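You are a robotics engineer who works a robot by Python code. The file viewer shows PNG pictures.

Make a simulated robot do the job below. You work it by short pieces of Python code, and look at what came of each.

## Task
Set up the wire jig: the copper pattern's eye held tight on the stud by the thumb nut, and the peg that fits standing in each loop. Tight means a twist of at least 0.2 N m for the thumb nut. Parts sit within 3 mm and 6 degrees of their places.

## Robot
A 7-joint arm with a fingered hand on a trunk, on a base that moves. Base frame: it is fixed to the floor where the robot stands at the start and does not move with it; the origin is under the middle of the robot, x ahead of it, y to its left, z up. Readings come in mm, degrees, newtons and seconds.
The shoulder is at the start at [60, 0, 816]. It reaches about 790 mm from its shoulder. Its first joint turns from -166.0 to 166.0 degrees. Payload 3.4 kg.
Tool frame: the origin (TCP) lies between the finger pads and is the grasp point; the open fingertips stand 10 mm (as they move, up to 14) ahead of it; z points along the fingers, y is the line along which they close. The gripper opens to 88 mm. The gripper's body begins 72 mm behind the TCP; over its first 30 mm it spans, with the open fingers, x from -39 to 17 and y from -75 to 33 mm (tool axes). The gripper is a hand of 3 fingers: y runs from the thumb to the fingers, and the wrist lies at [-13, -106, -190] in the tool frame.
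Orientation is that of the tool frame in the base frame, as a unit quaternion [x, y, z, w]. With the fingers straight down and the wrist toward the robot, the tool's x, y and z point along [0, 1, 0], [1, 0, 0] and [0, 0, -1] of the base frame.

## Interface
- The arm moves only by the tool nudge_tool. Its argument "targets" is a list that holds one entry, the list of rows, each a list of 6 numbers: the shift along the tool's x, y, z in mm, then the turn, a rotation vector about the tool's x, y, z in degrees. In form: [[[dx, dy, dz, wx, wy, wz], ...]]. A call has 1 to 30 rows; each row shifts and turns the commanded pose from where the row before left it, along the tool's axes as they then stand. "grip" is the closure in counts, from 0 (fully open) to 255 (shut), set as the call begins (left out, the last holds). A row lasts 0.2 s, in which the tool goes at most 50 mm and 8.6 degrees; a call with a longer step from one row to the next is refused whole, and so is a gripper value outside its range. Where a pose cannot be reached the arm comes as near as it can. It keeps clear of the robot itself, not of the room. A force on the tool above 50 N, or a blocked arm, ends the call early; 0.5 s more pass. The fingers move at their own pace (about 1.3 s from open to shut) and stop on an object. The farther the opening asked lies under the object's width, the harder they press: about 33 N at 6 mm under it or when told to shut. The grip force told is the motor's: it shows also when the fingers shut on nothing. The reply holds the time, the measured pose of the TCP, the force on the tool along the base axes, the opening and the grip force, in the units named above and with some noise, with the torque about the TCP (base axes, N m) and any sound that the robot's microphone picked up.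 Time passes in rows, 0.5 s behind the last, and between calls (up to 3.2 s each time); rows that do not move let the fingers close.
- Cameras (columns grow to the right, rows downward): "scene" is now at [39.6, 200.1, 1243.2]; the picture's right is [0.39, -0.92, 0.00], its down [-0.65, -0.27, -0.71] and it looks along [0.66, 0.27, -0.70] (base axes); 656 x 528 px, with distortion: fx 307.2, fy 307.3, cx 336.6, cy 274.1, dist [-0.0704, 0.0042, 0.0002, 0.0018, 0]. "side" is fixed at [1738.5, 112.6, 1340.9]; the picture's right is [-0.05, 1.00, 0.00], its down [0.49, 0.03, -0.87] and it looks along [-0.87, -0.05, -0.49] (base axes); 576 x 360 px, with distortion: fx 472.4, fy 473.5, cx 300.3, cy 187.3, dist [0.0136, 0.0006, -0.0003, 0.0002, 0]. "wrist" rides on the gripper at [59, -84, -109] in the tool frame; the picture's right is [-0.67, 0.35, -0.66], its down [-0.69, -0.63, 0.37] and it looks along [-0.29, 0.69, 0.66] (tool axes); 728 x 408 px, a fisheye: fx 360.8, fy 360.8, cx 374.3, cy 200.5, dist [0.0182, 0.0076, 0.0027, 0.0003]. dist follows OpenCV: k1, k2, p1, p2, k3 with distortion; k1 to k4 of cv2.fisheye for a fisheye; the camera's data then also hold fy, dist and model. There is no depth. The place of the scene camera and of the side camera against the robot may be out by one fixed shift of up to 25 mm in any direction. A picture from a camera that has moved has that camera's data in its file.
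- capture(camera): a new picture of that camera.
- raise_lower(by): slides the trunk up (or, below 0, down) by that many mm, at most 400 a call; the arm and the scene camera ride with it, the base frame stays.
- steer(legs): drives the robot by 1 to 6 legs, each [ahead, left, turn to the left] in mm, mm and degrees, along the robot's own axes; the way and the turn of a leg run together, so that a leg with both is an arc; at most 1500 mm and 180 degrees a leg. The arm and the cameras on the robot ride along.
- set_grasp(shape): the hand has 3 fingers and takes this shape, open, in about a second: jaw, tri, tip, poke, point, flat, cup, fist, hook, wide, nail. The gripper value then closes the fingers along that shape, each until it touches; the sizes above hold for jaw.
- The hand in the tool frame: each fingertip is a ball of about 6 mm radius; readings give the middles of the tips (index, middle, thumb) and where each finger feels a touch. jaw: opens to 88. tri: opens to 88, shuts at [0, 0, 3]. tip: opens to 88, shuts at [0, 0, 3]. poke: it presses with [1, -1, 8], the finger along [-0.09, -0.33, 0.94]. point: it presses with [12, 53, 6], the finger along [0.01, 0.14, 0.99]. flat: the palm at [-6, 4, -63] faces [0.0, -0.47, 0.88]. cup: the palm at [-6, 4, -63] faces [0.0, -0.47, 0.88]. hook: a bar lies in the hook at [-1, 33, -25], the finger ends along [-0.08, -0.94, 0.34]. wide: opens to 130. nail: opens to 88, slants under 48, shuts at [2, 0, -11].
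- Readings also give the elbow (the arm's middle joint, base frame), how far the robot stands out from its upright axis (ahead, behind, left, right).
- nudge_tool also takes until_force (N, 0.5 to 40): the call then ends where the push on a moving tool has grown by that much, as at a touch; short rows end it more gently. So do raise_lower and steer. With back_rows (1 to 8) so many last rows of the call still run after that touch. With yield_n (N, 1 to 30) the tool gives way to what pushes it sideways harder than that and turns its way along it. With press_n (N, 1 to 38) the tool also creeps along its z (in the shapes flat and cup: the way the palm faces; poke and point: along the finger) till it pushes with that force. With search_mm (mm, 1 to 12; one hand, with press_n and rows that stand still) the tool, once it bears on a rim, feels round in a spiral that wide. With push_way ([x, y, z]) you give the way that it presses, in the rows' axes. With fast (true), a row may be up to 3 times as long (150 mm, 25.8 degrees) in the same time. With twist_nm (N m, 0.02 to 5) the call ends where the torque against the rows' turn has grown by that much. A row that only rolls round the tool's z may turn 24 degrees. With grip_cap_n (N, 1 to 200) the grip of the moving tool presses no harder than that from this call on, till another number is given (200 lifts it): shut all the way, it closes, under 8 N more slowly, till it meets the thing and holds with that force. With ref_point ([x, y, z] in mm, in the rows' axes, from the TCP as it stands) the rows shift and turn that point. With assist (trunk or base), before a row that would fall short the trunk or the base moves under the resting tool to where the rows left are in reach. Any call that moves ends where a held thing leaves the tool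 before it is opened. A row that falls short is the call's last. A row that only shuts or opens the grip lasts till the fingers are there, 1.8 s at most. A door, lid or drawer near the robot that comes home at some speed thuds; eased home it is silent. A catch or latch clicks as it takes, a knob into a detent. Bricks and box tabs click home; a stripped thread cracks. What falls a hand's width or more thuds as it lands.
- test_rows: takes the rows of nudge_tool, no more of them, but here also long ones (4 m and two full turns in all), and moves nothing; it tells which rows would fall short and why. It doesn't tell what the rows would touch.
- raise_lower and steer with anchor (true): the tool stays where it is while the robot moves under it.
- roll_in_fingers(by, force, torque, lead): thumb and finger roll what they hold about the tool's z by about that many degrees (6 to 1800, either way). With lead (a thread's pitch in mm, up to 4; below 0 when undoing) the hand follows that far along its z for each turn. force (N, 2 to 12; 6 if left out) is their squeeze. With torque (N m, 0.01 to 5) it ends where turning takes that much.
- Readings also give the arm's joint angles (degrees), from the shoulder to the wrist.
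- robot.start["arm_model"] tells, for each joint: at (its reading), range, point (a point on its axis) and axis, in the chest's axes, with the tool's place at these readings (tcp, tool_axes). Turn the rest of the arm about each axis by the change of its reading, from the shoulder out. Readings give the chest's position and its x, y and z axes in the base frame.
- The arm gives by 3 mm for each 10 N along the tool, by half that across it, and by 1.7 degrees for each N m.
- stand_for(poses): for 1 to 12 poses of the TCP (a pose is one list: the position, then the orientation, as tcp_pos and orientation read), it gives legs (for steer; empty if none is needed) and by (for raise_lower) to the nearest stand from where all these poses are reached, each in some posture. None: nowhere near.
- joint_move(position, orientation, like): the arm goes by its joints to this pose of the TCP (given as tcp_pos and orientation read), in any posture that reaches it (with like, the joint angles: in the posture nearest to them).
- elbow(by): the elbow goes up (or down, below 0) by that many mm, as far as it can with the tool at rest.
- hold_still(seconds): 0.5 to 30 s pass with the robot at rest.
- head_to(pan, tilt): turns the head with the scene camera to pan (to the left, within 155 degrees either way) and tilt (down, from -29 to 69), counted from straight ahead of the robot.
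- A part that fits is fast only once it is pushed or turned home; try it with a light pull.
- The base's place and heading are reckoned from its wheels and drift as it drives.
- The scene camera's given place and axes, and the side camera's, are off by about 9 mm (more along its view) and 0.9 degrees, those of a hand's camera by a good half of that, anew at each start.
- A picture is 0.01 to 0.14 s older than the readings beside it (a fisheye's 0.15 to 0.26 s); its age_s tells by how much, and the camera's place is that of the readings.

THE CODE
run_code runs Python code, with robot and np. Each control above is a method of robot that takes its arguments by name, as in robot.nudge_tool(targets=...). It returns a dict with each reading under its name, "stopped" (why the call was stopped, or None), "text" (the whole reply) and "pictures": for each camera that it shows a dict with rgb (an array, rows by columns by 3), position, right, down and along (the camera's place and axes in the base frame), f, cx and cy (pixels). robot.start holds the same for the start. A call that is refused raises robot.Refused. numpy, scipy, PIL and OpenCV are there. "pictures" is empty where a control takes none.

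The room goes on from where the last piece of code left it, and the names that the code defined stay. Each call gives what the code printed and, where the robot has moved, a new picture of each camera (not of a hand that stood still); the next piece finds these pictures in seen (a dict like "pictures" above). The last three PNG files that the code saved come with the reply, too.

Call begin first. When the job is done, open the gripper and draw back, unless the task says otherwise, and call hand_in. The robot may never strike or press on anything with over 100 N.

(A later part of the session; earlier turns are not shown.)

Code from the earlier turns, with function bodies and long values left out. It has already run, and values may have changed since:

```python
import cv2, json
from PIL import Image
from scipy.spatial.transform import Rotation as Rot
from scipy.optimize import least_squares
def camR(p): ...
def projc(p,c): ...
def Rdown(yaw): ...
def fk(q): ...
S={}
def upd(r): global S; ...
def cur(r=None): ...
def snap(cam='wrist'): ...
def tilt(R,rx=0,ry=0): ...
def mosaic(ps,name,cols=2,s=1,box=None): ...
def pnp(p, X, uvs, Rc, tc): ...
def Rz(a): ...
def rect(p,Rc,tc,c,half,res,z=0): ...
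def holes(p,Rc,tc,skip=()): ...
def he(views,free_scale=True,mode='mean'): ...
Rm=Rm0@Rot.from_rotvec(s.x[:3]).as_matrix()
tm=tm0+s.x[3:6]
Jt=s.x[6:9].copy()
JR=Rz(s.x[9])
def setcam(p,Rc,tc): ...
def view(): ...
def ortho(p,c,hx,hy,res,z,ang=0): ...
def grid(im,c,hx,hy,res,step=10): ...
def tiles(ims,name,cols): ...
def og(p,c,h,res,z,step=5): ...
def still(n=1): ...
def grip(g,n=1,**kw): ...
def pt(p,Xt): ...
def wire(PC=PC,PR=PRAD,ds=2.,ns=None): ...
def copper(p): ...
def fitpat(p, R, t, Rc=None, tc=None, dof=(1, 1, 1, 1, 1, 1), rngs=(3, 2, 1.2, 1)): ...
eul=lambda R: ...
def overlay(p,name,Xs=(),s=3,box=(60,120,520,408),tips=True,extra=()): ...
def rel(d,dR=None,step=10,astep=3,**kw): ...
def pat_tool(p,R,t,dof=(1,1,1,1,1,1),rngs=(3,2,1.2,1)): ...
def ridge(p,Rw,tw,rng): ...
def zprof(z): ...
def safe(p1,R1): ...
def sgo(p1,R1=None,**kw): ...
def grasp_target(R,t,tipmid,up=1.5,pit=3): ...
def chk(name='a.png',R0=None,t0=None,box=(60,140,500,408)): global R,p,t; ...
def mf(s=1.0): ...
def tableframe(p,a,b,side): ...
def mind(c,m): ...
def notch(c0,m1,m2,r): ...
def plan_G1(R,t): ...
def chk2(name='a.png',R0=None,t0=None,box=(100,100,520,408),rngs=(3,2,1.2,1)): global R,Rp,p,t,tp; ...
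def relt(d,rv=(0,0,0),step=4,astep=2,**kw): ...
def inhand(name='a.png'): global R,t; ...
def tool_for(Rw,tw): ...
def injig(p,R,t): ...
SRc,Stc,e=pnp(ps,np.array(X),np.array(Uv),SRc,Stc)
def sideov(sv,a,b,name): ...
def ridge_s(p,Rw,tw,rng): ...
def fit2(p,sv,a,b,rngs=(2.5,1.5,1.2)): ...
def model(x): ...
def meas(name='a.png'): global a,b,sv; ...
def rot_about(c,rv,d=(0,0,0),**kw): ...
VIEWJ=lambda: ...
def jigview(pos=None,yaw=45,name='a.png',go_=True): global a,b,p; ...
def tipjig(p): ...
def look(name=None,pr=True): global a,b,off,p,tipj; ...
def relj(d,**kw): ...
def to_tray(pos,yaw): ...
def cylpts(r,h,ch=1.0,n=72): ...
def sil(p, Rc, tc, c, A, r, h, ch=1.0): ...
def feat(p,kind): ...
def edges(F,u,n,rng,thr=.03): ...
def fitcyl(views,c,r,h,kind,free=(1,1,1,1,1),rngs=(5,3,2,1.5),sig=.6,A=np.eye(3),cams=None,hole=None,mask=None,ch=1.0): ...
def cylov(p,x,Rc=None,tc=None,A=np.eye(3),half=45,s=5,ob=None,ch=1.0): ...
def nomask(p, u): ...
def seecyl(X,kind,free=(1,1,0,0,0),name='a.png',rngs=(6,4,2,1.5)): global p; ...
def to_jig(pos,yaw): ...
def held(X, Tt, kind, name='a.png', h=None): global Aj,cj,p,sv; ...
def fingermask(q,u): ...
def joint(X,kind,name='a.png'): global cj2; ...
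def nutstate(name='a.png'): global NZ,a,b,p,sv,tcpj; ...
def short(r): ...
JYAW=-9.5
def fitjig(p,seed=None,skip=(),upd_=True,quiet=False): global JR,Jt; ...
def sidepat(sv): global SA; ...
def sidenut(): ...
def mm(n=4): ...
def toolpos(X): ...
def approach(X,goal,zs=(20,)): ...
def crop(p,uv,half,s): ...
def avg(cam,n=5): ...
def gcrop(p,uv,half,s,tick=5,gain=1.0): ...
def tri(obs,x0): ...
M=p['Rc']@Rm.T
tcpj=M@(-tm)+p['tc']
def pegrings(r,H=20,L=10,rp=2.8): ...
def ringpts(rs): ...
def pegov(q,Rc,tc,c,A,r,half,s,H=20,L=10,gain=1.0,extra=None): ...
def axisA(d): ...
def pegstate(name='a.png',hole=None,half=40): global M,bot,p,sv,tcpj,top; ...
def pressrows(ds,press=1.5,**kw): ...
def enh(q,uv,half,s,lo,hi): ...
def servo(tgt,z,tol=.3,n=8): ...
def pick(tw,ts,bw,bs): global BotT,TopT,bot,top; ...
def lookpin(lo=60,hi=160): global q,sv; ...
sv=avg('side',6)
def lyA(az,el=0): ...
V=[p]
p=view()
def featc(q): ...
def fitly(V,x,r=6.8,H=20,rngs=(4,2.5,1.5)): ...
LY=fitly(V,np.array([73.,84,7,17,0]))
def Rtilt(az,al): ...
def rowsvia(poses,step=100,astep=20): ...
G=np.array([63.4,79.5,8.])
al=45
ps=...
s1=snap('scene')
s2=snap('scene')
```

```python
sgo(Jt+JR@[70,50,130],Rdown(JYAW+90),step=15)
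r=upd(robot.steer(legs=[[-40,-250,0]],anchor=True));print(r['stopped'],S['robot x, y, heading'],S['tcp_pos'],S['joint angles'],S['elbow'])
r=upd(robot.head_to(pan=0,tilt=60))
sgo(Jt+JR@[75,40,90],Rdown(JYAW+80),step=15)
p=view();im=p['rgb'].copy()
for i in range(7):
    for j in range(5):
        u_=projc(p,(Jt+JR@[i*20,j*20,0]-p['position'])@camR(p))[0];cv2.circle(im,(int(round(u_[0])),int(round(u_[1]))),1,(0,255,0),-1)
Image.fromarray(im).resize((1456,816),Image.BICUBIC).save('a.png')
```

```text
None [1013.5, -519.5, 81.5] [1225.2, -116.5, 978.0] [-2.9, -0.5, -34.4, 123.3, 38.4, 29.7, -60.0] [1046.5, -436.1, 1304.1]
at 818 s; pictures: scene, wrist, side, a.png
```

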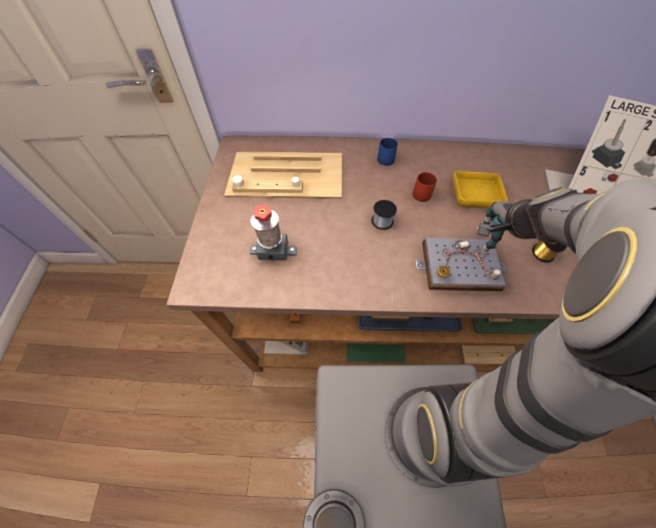

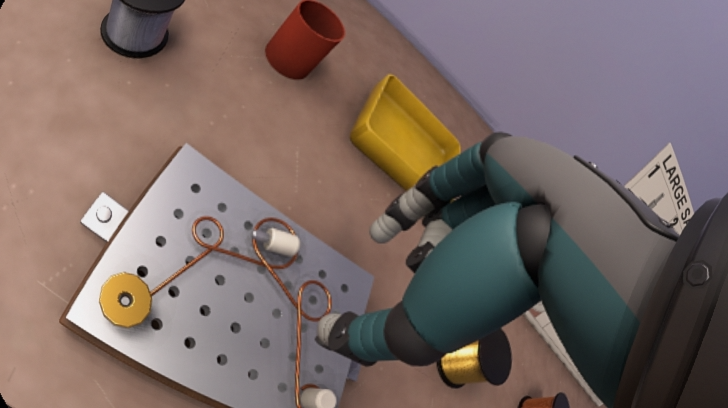

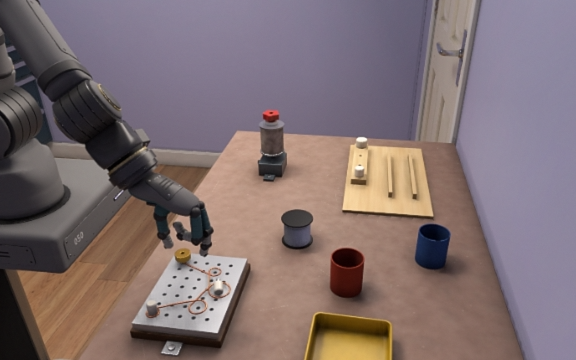

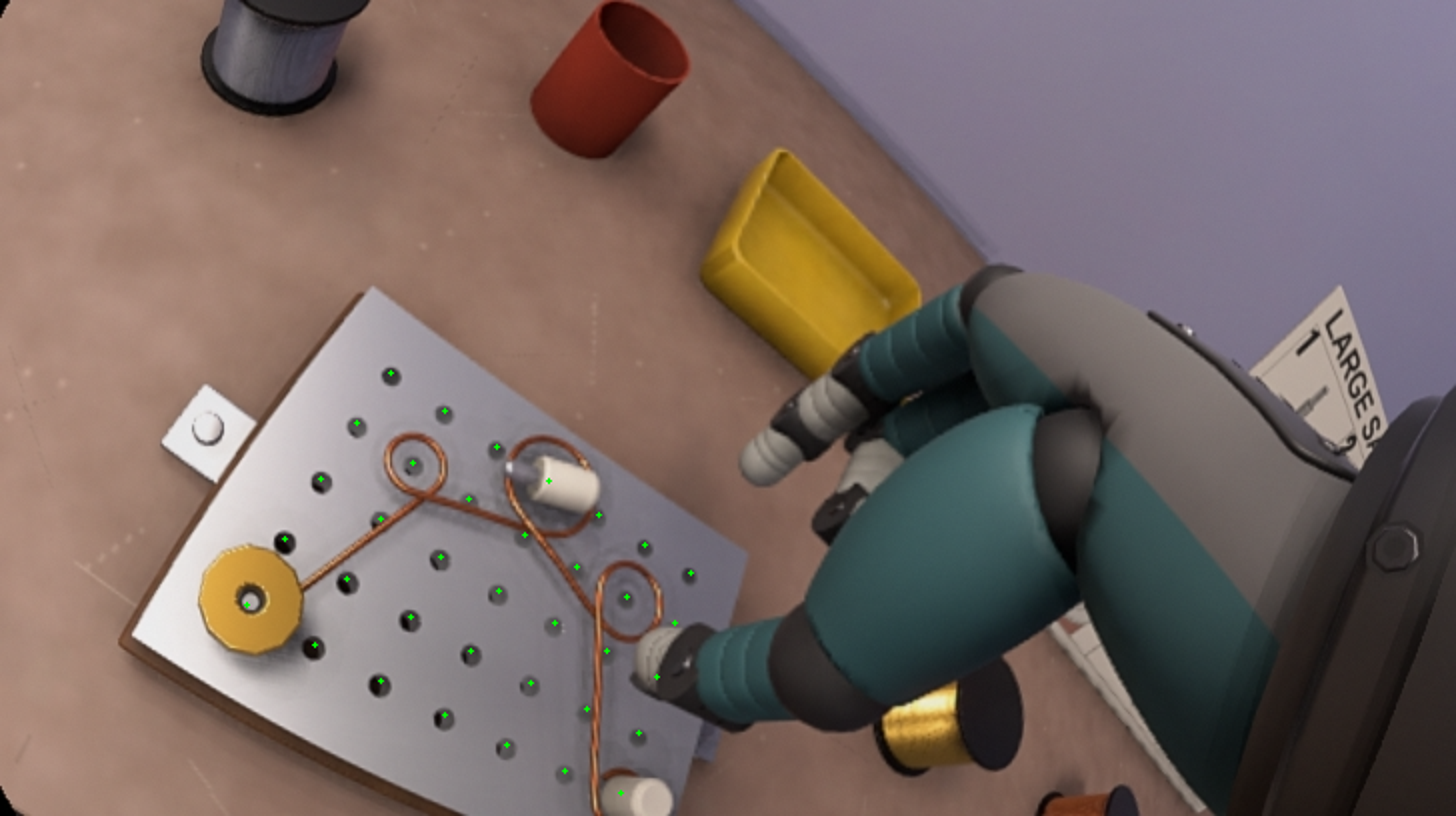

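```python
fitjig(p)
def T(ps):return robot.test_rows(targets=[rowsvia(ps)])['text'].split('\n')[0]
for al in (45,50,55):
    for az2 in (17,-13,-43):
        ps=[(Jt+JR@(G+[0,0,45]),Rtilt(17,al)),(Jt+JR@G,Rtilt(17,al)),(Jt+JR@(G+[0,0,30]),Rtilt(17,al)),(Jt+JR@(G+[0,0,30]),Rtilt(17,0)),(Jt+JR@(G+[0,0,30]),Rtilt(az2,al-90)),(Jt+JR@[20,60,12],Rtilt(az2,al-90))]
        print(al,az2,T(ps))
print(S['joint angles'])
```

```text
jig: holes 20 rms 0.11 at [1150.88 -153.38  846.44] [-0.1   0.22 -9.67]
45 17 every row is in reach
45 -13 every row is in reach
45 -43 every row is in reach
50 17 every row is in reach
50 -13 every row is in reach
50 -43 every row is in reach
55 17 every row is in reach
55 -13 every row is in reach
55 -43 every row is in reach
[-3.2, 2.3, -33.5, 129.5, 43.9, 17.8, -57.5]
at 818 s; pictures: scene, wrist, side
```

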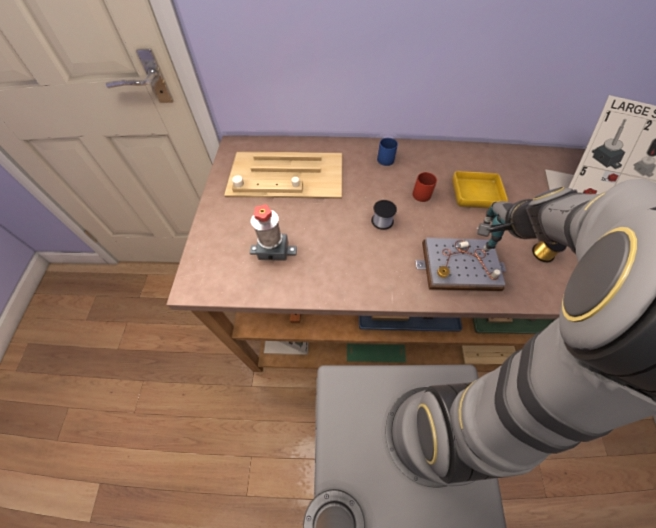

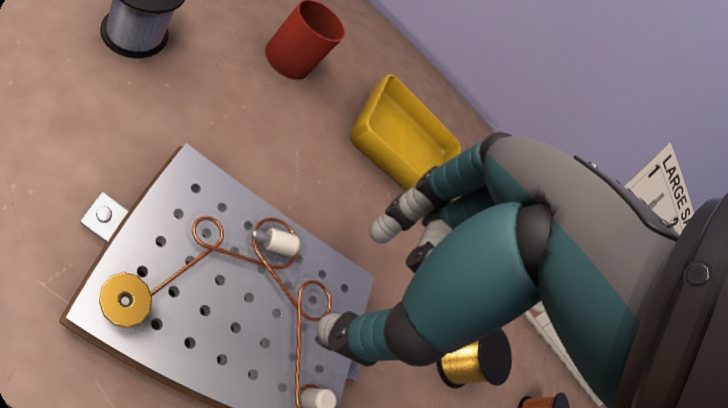

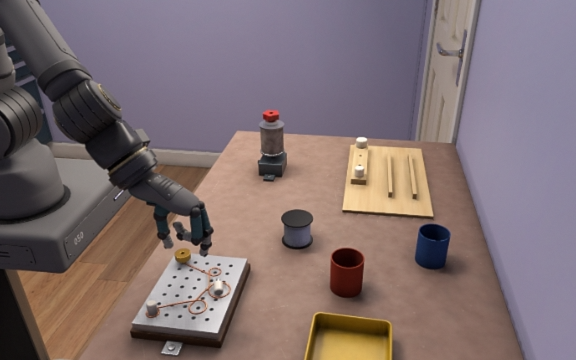

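```python
sc=snap('scene')
x,e=tri([(p,p['Rc'],p['tc'],(494,356)),(sc,JR.T@camR(sc),JR.T@(sc['position']-Jt),(549,245))],np.array([220.,60,20]));print('gold spool top in jig',x,e)
AL=48
grip(172,2,grip_cap_n=5);print(S['fingertips'],S['grip_width'])
sgo(Jt+JR@(G+[0,0,80]),Rtilt(17,AL),step=15)
print(S['joint angles'],S['elbow'])
sgo(Jt+JR@(G+[0,0,45]),Rtilt(17,AL),step=10)
def lystate(name='a.png'):
    global p,sv,M,tcpj,mid,LY
    p=view();fitjig(p,quiet=True);sv=avg('side',3);M=p['Rc']@Rm.T;tcpj=M@(-tm)+p['tc']
    tp=np.array(S['fingertips'])[[0,2]]@M.T+tcpj;mid=tcpj+M@[0,-1,3]
    print('  mid',mid,'tips',tp.round(1).tolist(),'holes',p['nh'],'F',S.get('mean force'),'w',S['grip_width'],'gf',S['gripper_force'],S.get('touch'))
    if name:tiles([pegov(p,p['Rc'],p['tc'],LY[:3],lyA(*LY[3:]),6.9,66,6,20,10),pegov(sv,SRc,Stc,LY[:3],lyA(*LY[3:]),6.9,44,9,20,10)],name,2)
LY=np.array([71.5,82,7.1,17,0]);lystate()
```

```text
gold spool top in jig [271.6   78.16  26.36] [-2.01  1.94  1.51 -7.25]
[[-0.2, 20.3, 4.2], [-6.8, -2.6, -39.3], [0.1, -21.7, 3.1]] 27.4
[26.5, 45.2, -23.5, 84.8, 69.7, 89.7, -72.0] [1150.7, -300.3, 1208.7]
  mid [63.32 78.46 50.84] tips [[56.0, 99.3, 50.5], [69.3, 58.6, 50.8]] holes 12 F [-0.1, -0.24, -0.37] w 28.4 gf 0.1 None
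at 823 s; pictures: scene, wrist, side, a.png
```

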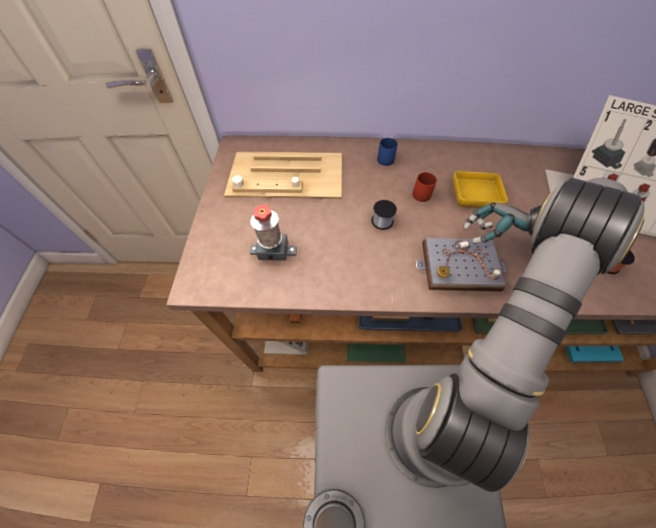

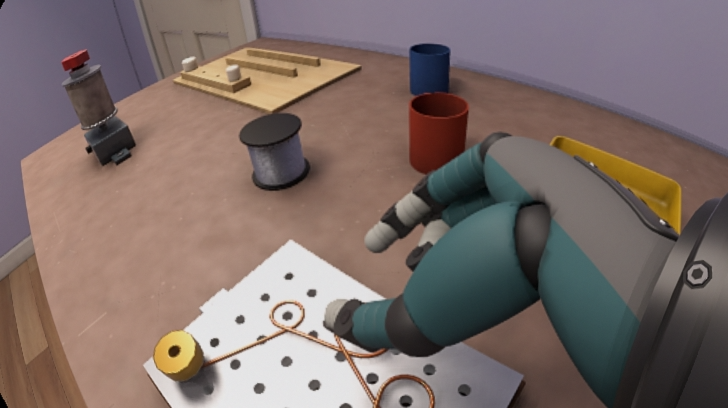

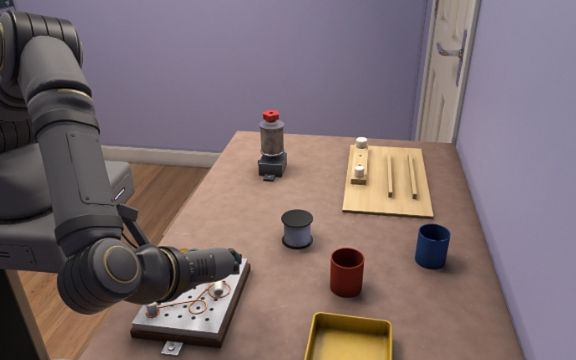

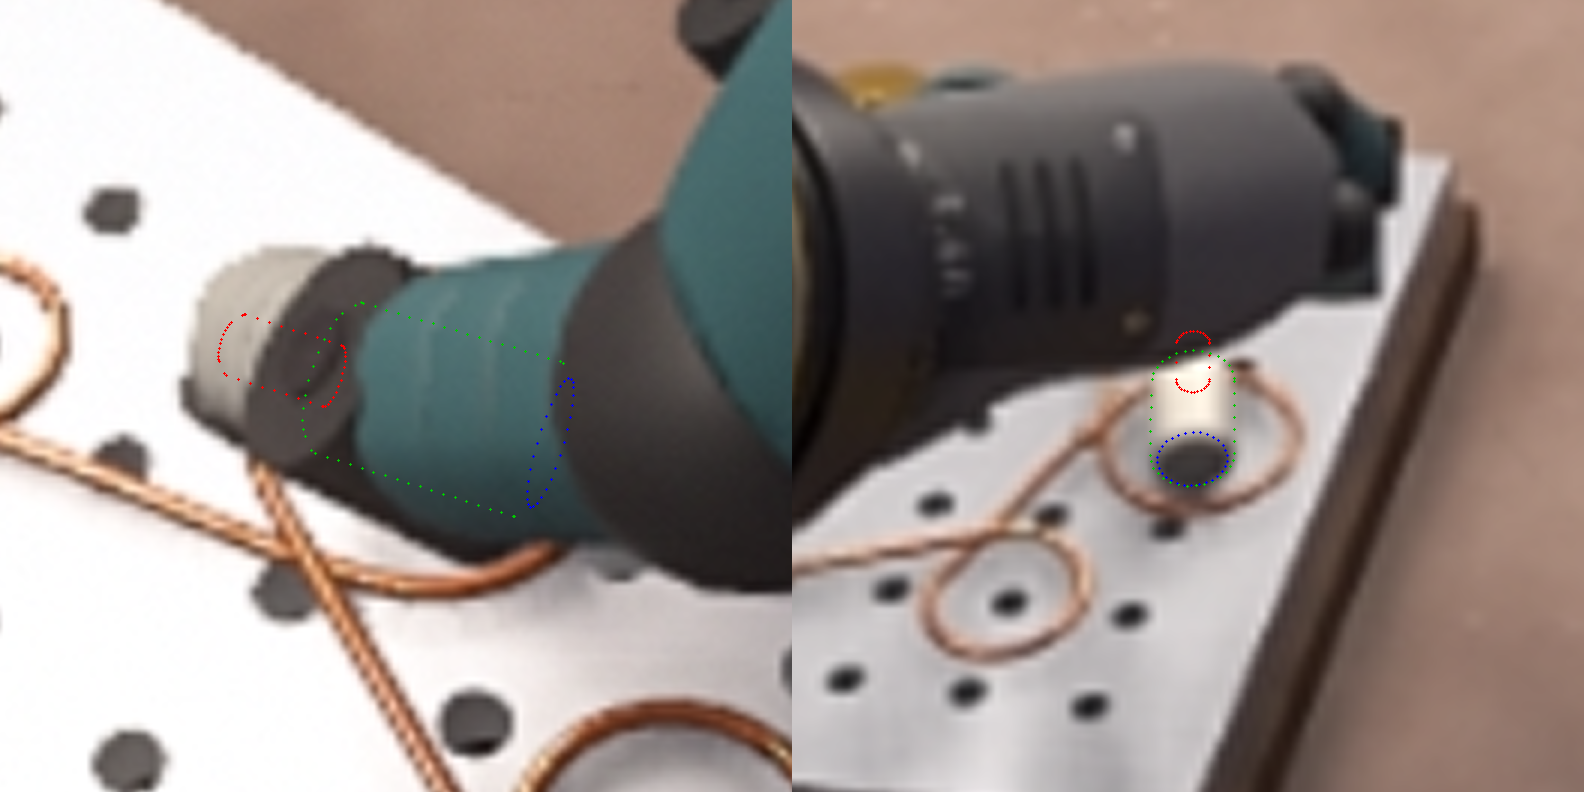

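```python
grip(197,2);print(S['fingertips'],S['grip_width'])
relj(np.r_[G[:2],24]-mid,step=5,until_force=3);lystate(None)
relj(np.r_[G[:2],15]-mid,step=2,until_force=2.5);lystate()
```

```text
[[-0.5, 16.3, 2.9], [-6.8, -2.6, -39.3], [-0.9, -15.8, 2.1]] 22.0
  mid [63.96 79.83 23.92] tips [[59.2, 96.5, 23.6], [69.7, 65.1, 23.8]] holes 10 F [-0.26, -0.42, -0.09] w 22.2 gf 0.1 None
  mid [63.09 79.36 15.35] tips [[58.4, 96.0, 15.1], [68.8, 64.6, 15.3]] holes 12 F [-0.06, -0.38, -0.03] w 22.2 gf 0.1 None
at 829 s; pictures: scene, wrist, side, a.png
```

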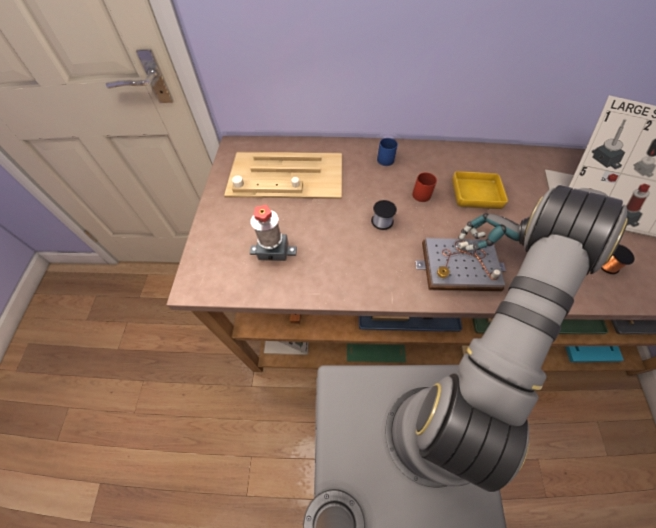

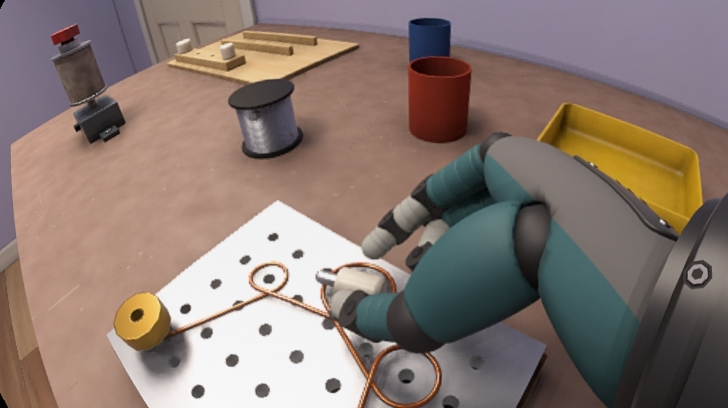

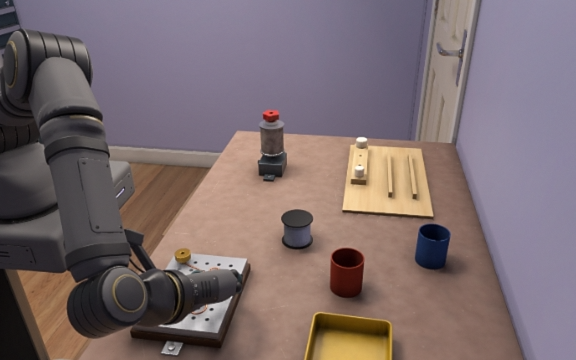

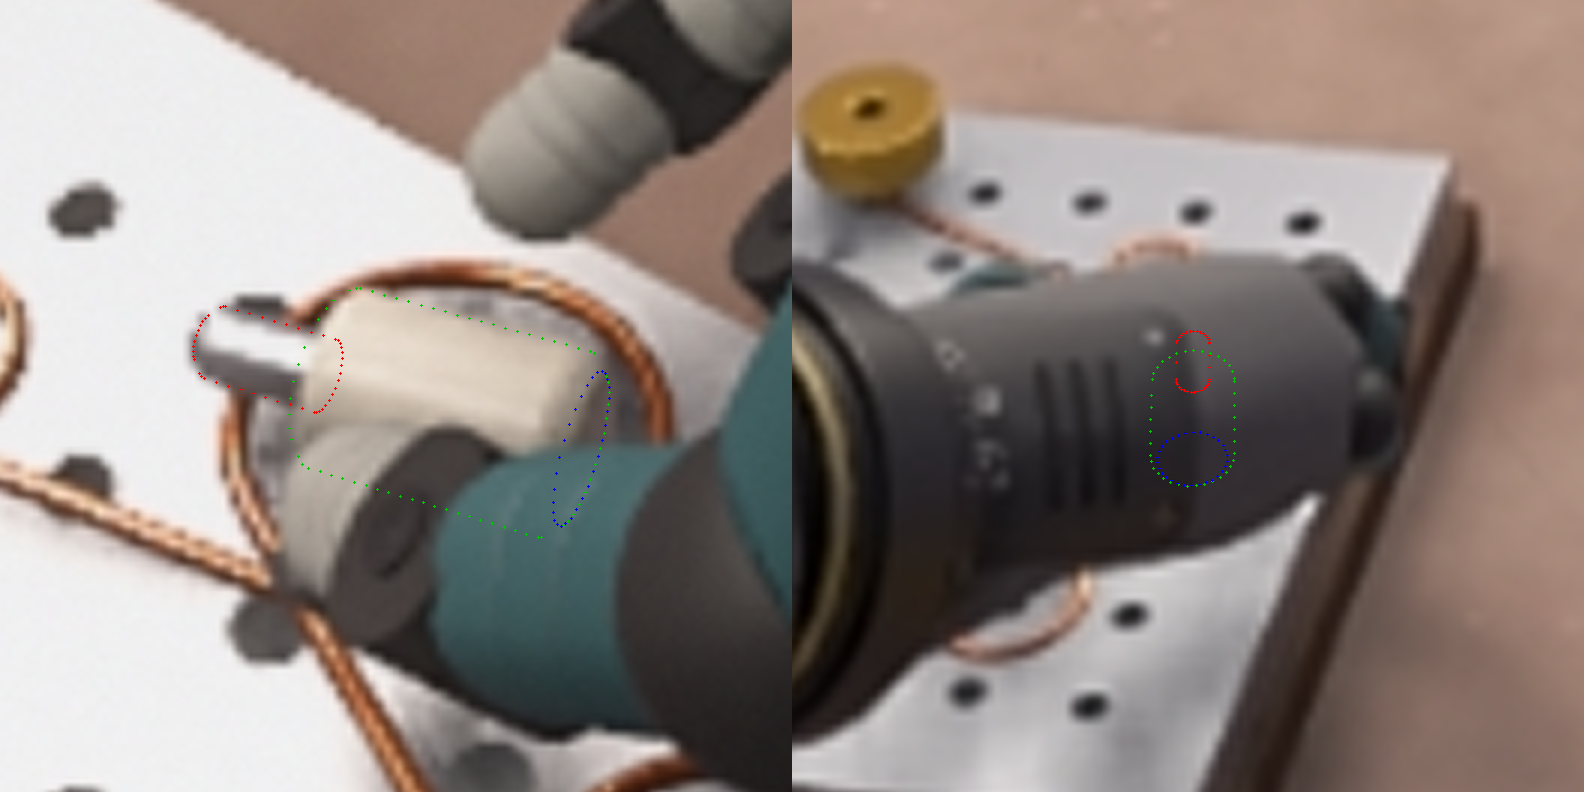

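```python
relj(np.r_[G[:2],9.5]-mid,step=1.5,until_force=2);lystate(None)
grip(212,2);lystate(None)
relj(np.r_[(G[:2]-mid[:2])*.7,6.8-mid[2]],step=.6,until_force=1.5);lystate()
```

```text
mid [62.86 79.98  9.54] tips [[58.1, 96.6, 9.3], [68.6, 65.2, 9.4]] holes 12 F [-0.19, 0.22, 0.12] w 22.2 gf 0.0 None
  mid [63.2  79.84  9.76] tips [[59.7, 90.7, 10.6], [66.9, 68.8, 9.8]] holes 13 F [0.29, -0.2, 1.57] w 12.6 gf 1.0 [[-1.2, 5.6, 4.2], None, [-1.5, -7.0, 3.7]]
STOPPED stopped in row 5: the force on the tool changed by as much as was asked; the commanded pose now lies on the row's line, as far along as the tool got
  mid [63.15 78.88  7.9 ] tips [[58.5, 91.3, 8.6], [66.3, 70.1, 9.4]] holes 12 F [-0.36, 0.79, 1.28] w 13.2 gf 0.1 [[-0.9, 9.0, 4.0], None, [-3.5, -11.5, 5.4]]
at 835 s; pictures: scene, wrist, side, a.png
```

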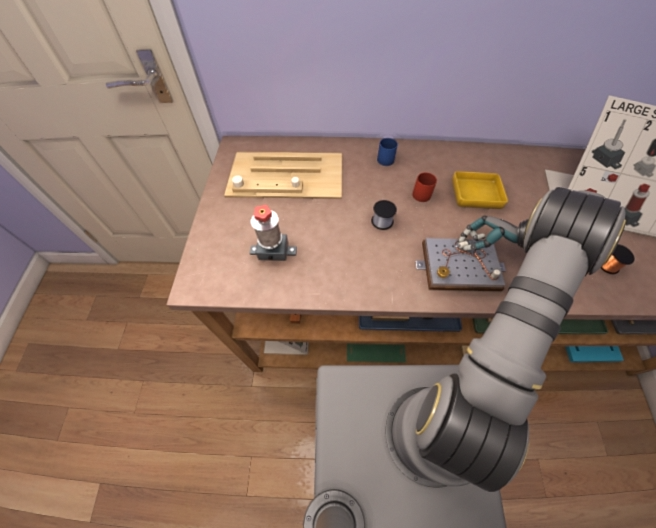

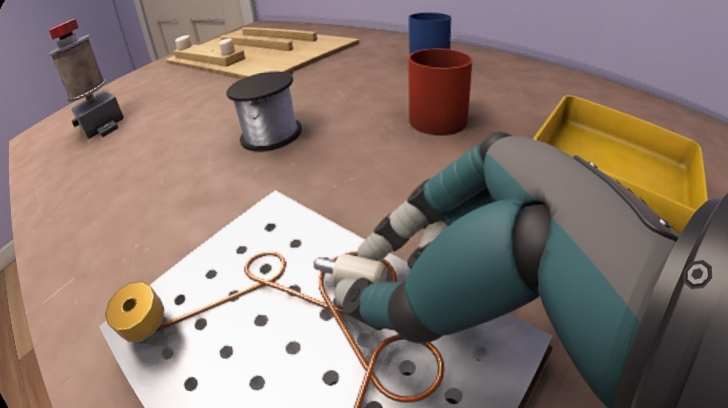

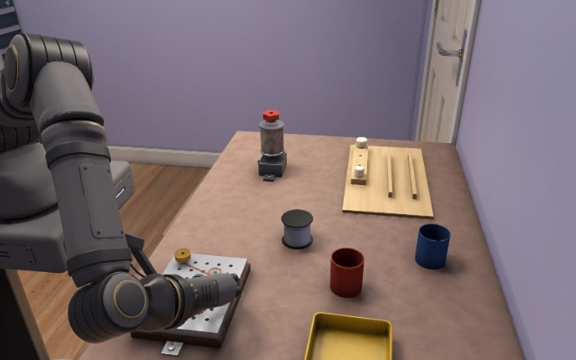

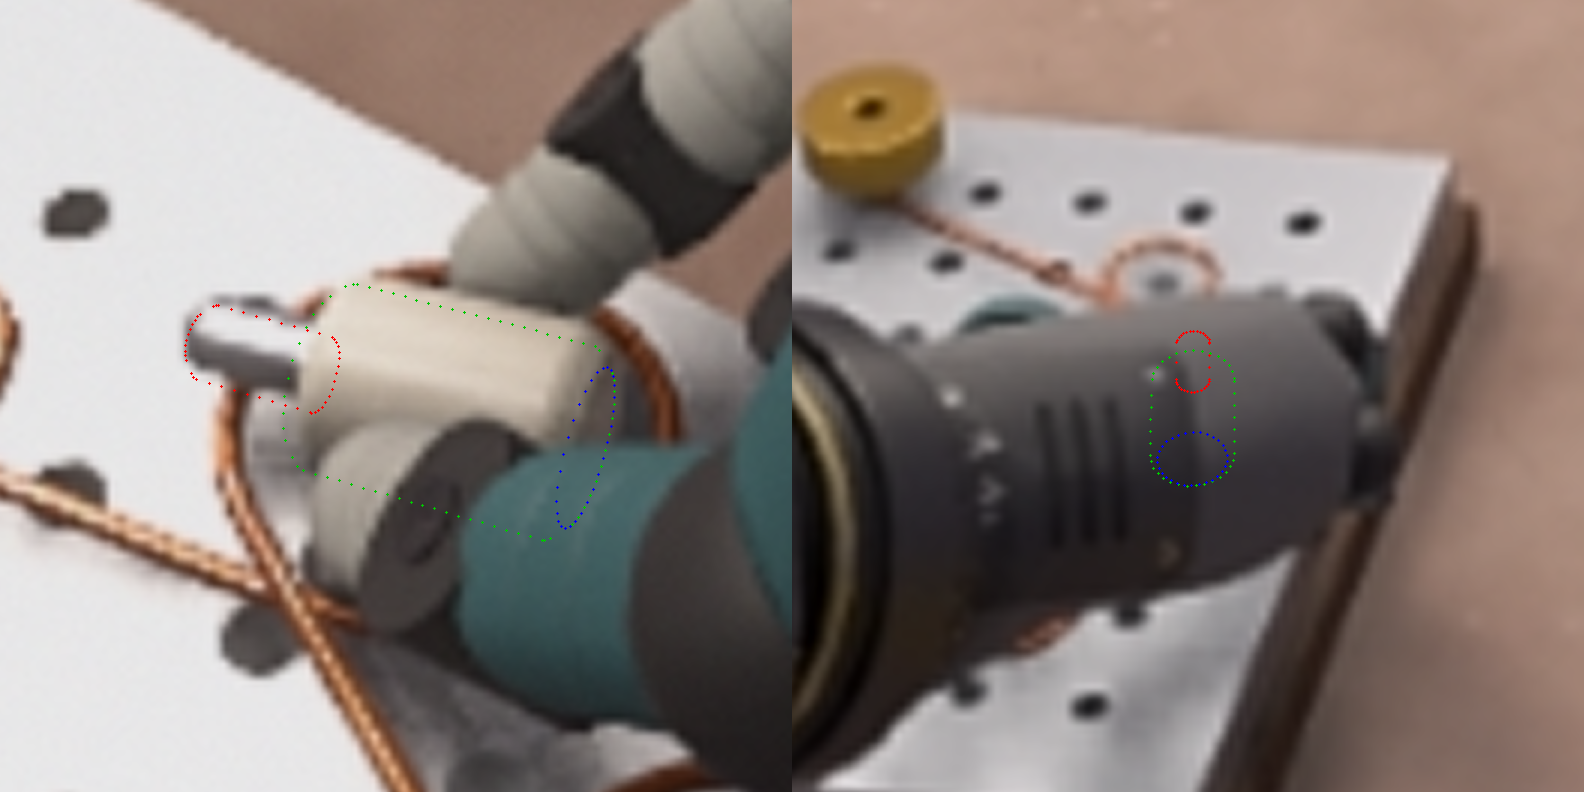

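```python
relj([-.4,1.4,-1.6],step=.6,until_force=2.5);lystate(None)
grip(255,4,grip_cap_n=4);lystate()
```

```text
mid [63.17 79.78  7.39] tips [[58.3, 91.2, 7.9], [66.4, 69.4, 9.3]] holes 14 F [0.2, 0.44, 2.69] w 13.2 gf 1.2 [[1.3, 7.8, 3.2], None, [0.9, -7.6, 3.0]]
  mid [63.05 79.8   7.18] tips [[58.2, 91.3, 7.7], [66.8, 69.9, 7.8]] holes 14 F [-0.46, 0.27, 2.74] w 11.9 gf 3.6 [[-0.2, 8.4, 3.1], None, [-0.8, -8.9, 4.1]]
at 838 s; pictures: scene, wrist, side, a.png
```

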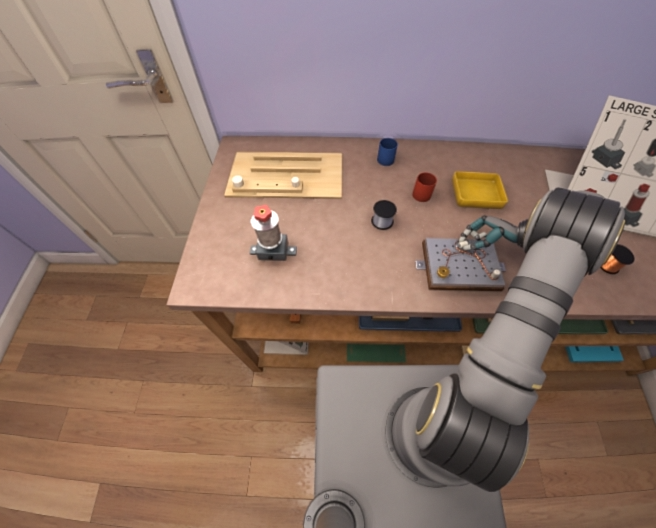

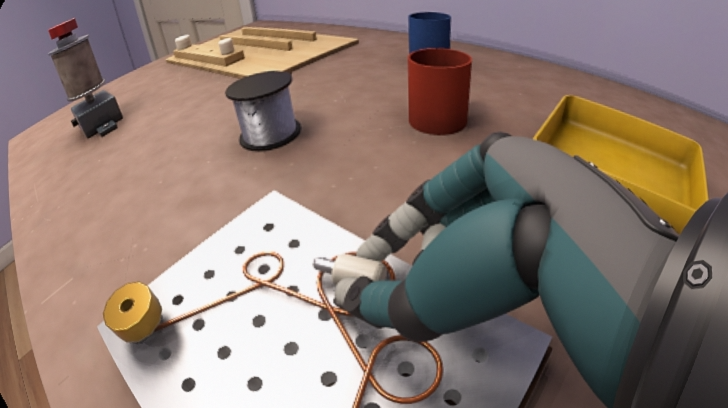

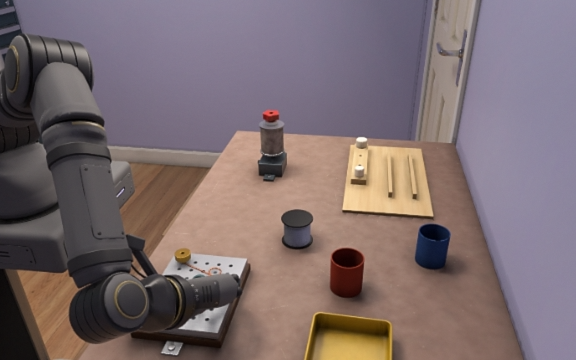

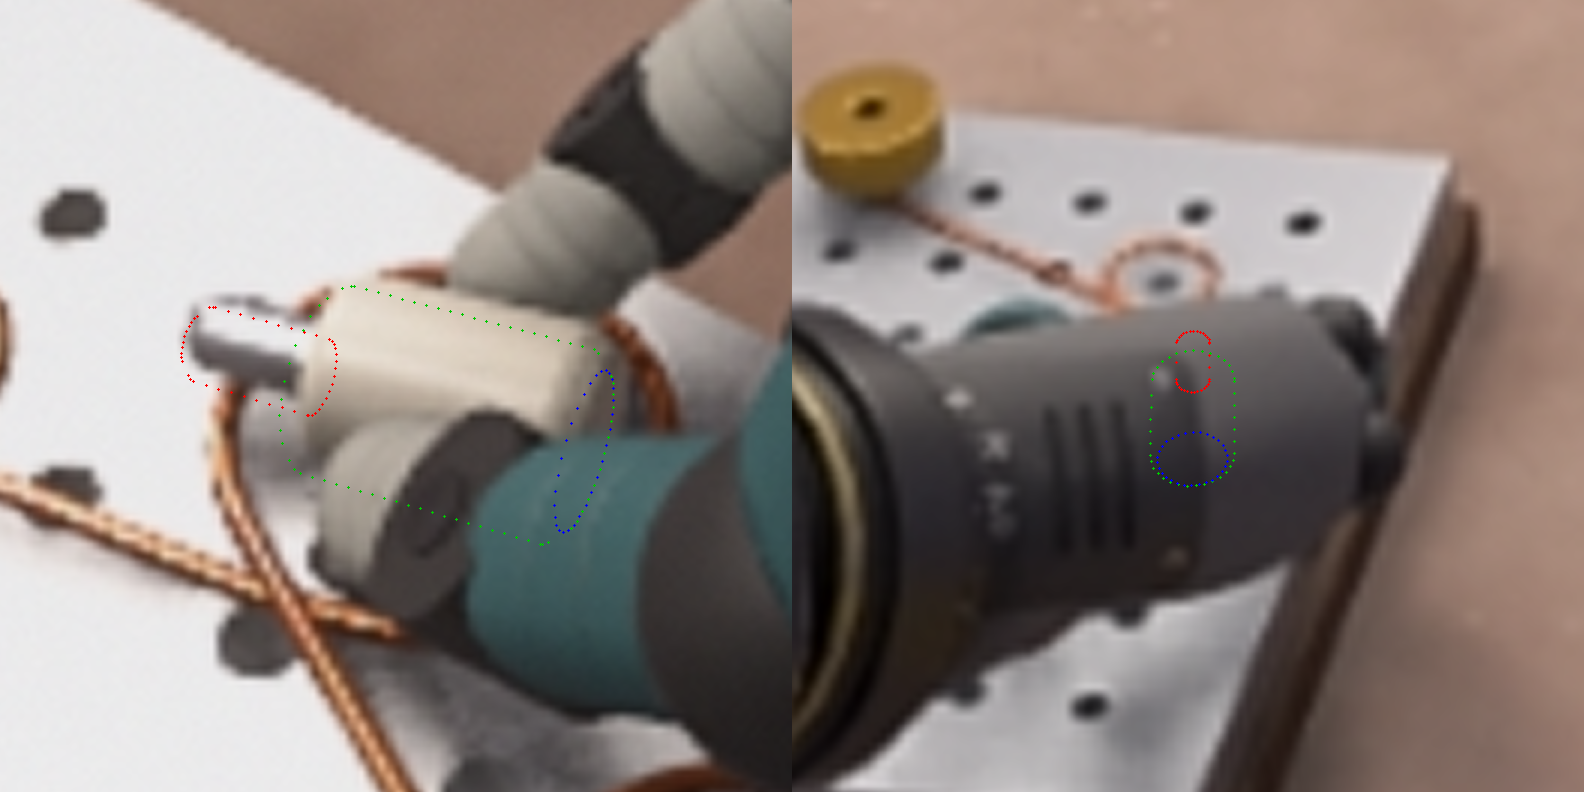

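```python
relj([0,0,5],step=1);lystate(None);im1=gcrop(p,(355,275),50,8,tick=10)
mf(3);lystate(None);im2=gcrop(p,(355,275),50,8,tick=10)
tiles([im1,im2],'a.png',2)
```

```text
mid [62.05 81.18 10.86] tips [[58.4, 92.2, 11.5], [66.0, 71.4, 11.4]] holes 12 F [0.1, -0.03, 0.05] w 12.3 gf 3.3 [[-0.2, 7.0, 2.1], None, [-0.5, -7.5, 2.8]]
  mid [62.08 81.19 10.88] tips [[58.4, 92.2, 11.5], [66.0, 71.4, 11.4]] holes 12 F [-0.11, 0.03, 0.05] w 12.3 gf 3.7 [[-0.6, 7.2, 3.2], None, [0.1, -7.1, 3.2]]
at 843 s; pictures: scene, wrist, side, a.png
```

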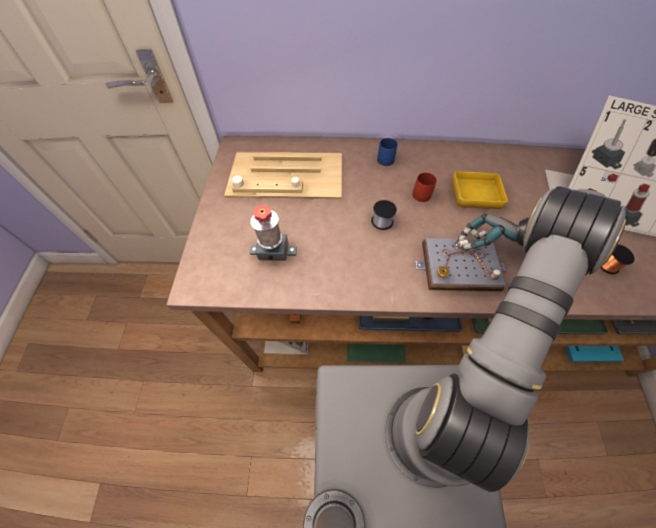

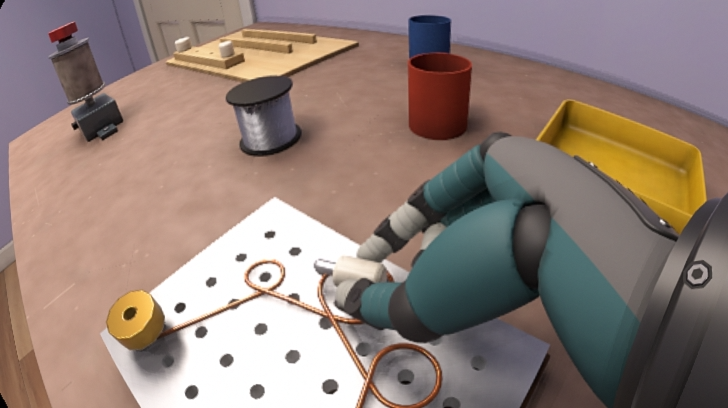

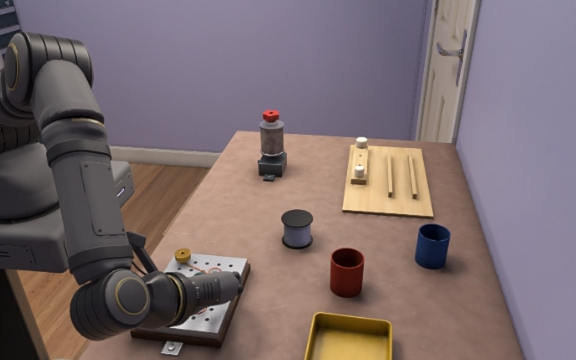

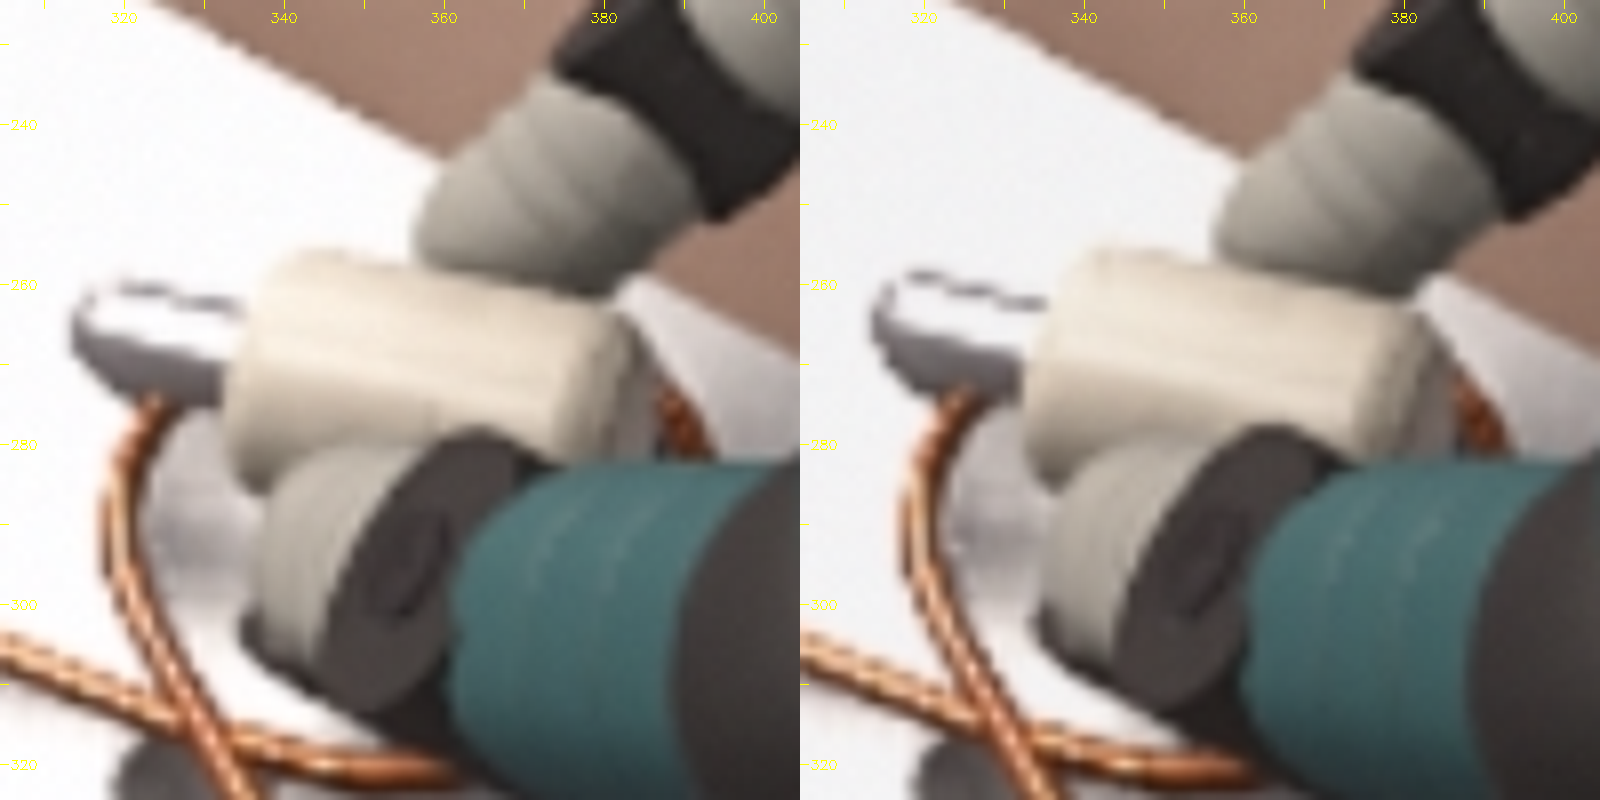

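```python
relj([0,-2,18],step=3)
def goj(midj,R1,step=6,astep=4):
    p1=Jt+JR@midj-R1@[0,-1,3];rows=rowsvia([(p1,R1)],step,astep)
    t=robot.test_rows(targets=[rows])['text']
    if not t.startswith('every row'):print(t);raise RuntimeError
    r=upd(robot.nudge_tool(targets=[rows]))
    if r['stopped']:print('STOPPED',r['stopped'])
goj(np.array([62,76,32.]),Rtilt(17,0));print(S['joint angles'],S['elbow'],S['grip_width'],S['gripper_force'])
p=view();sv=avg('side',3)
tiles([gcrop(p,(355,275),50,8,tick=10),gcrop(sv,(214,275),33,12)],'a.png',2)
```

```text
[7.2, 22.1, -26.8, 117.6, 71.9, 37.1, -104.2] [1071.7, -343.6, 1276.0] 10.5 3.0
at 848 s; pictures: scene, wrist, side, a.png
```

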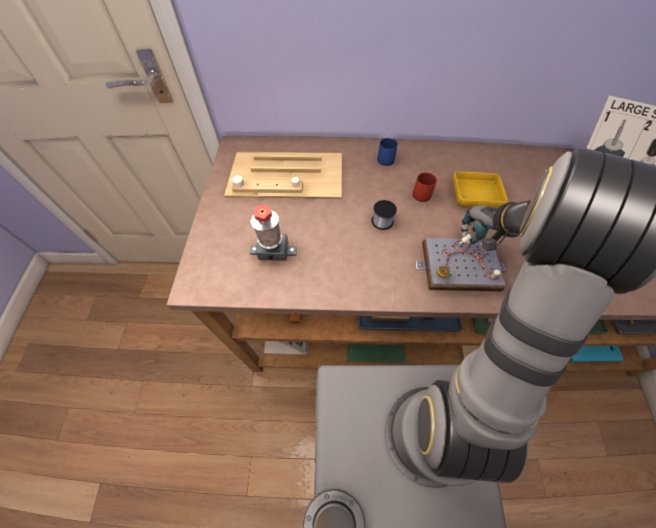

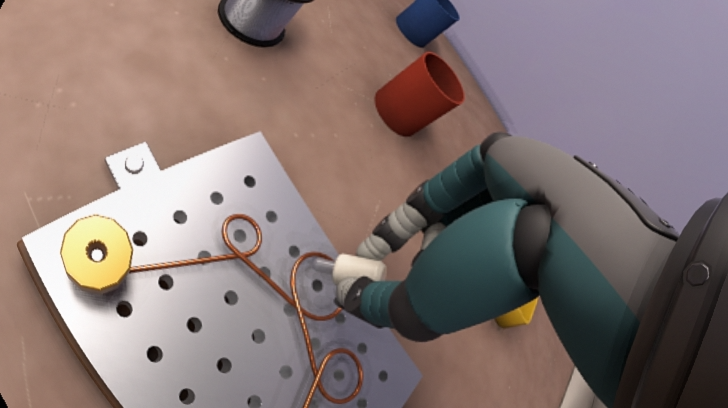

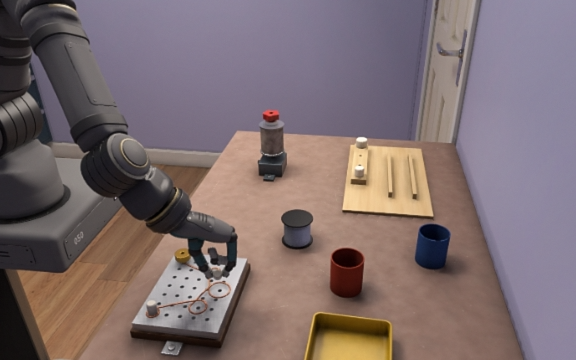

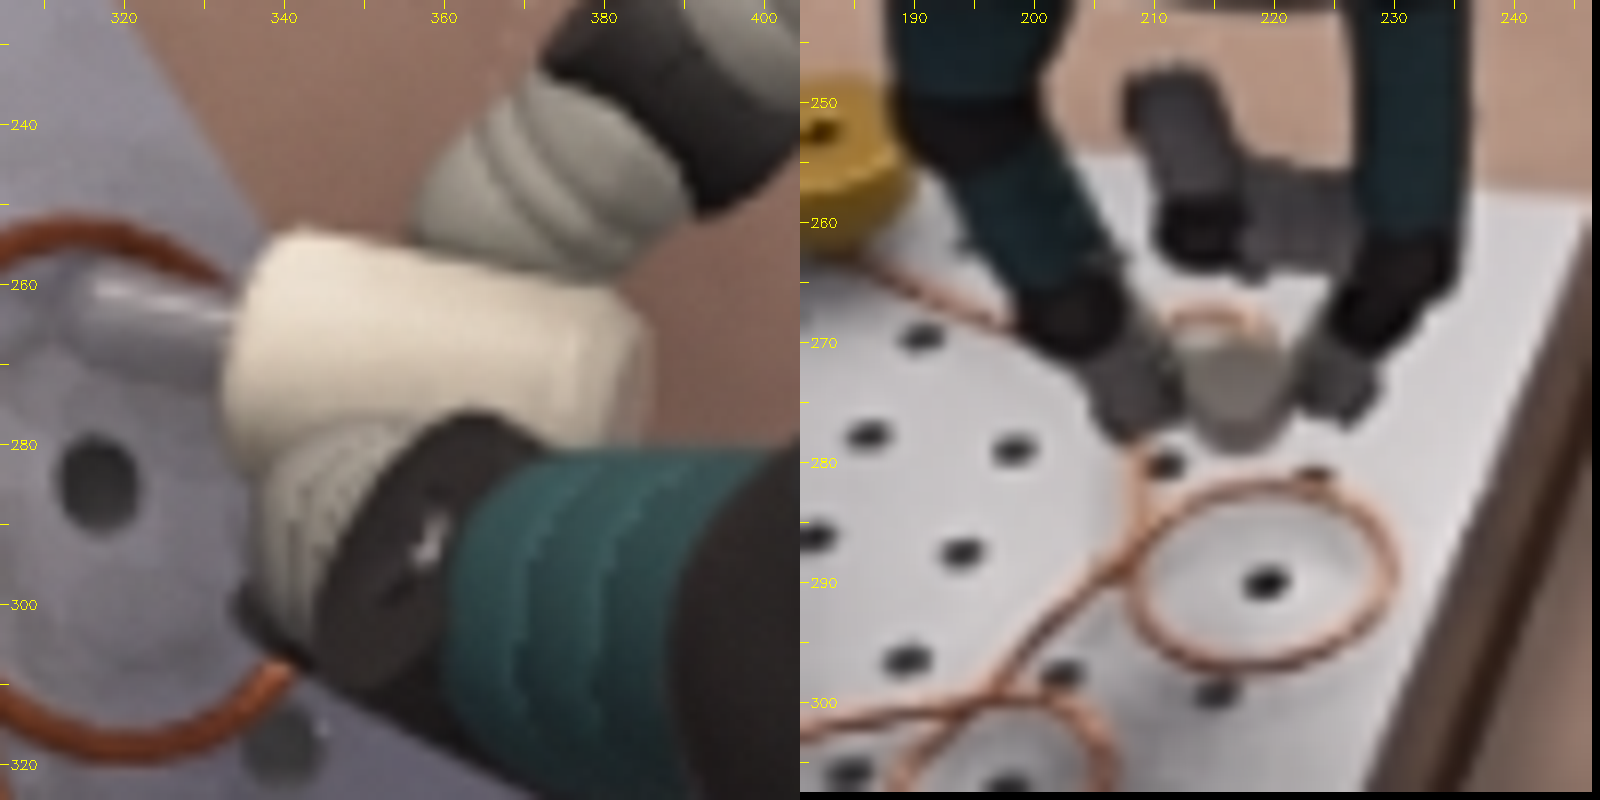

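```python
goj(np.array([20,60,36.]),Rtilt(5,AL-90));print(S['joint angles'],S['elbow'],S['grip_width'],S['gripper_force'])
p=view();fitjig(p);sv=avg('side',6);q=avg('wrist',6)
M=p['Rc']@Rm.T;tcpj=M@(-tm)+p['tc'];print(tcpj)
tiles([gcrop(q,(345,275),50,8,tick=5),gcrop(sv,(213,259),20,20)],'a.png',2)
```

```text
[-74.1, 46.5, -76.3, 138.2, 164.7, 9.6, -163.5] [857.8, -353.6, 1216.6] 10.5 3.2
  jig: holes 14 rms 0.12 at [1152.   -153.68  845.93] [-0.08  0.05 -9.69]
[18.44 61.89 39.57]
at 852 s; pictures: scene, wrist, side, a.png
```

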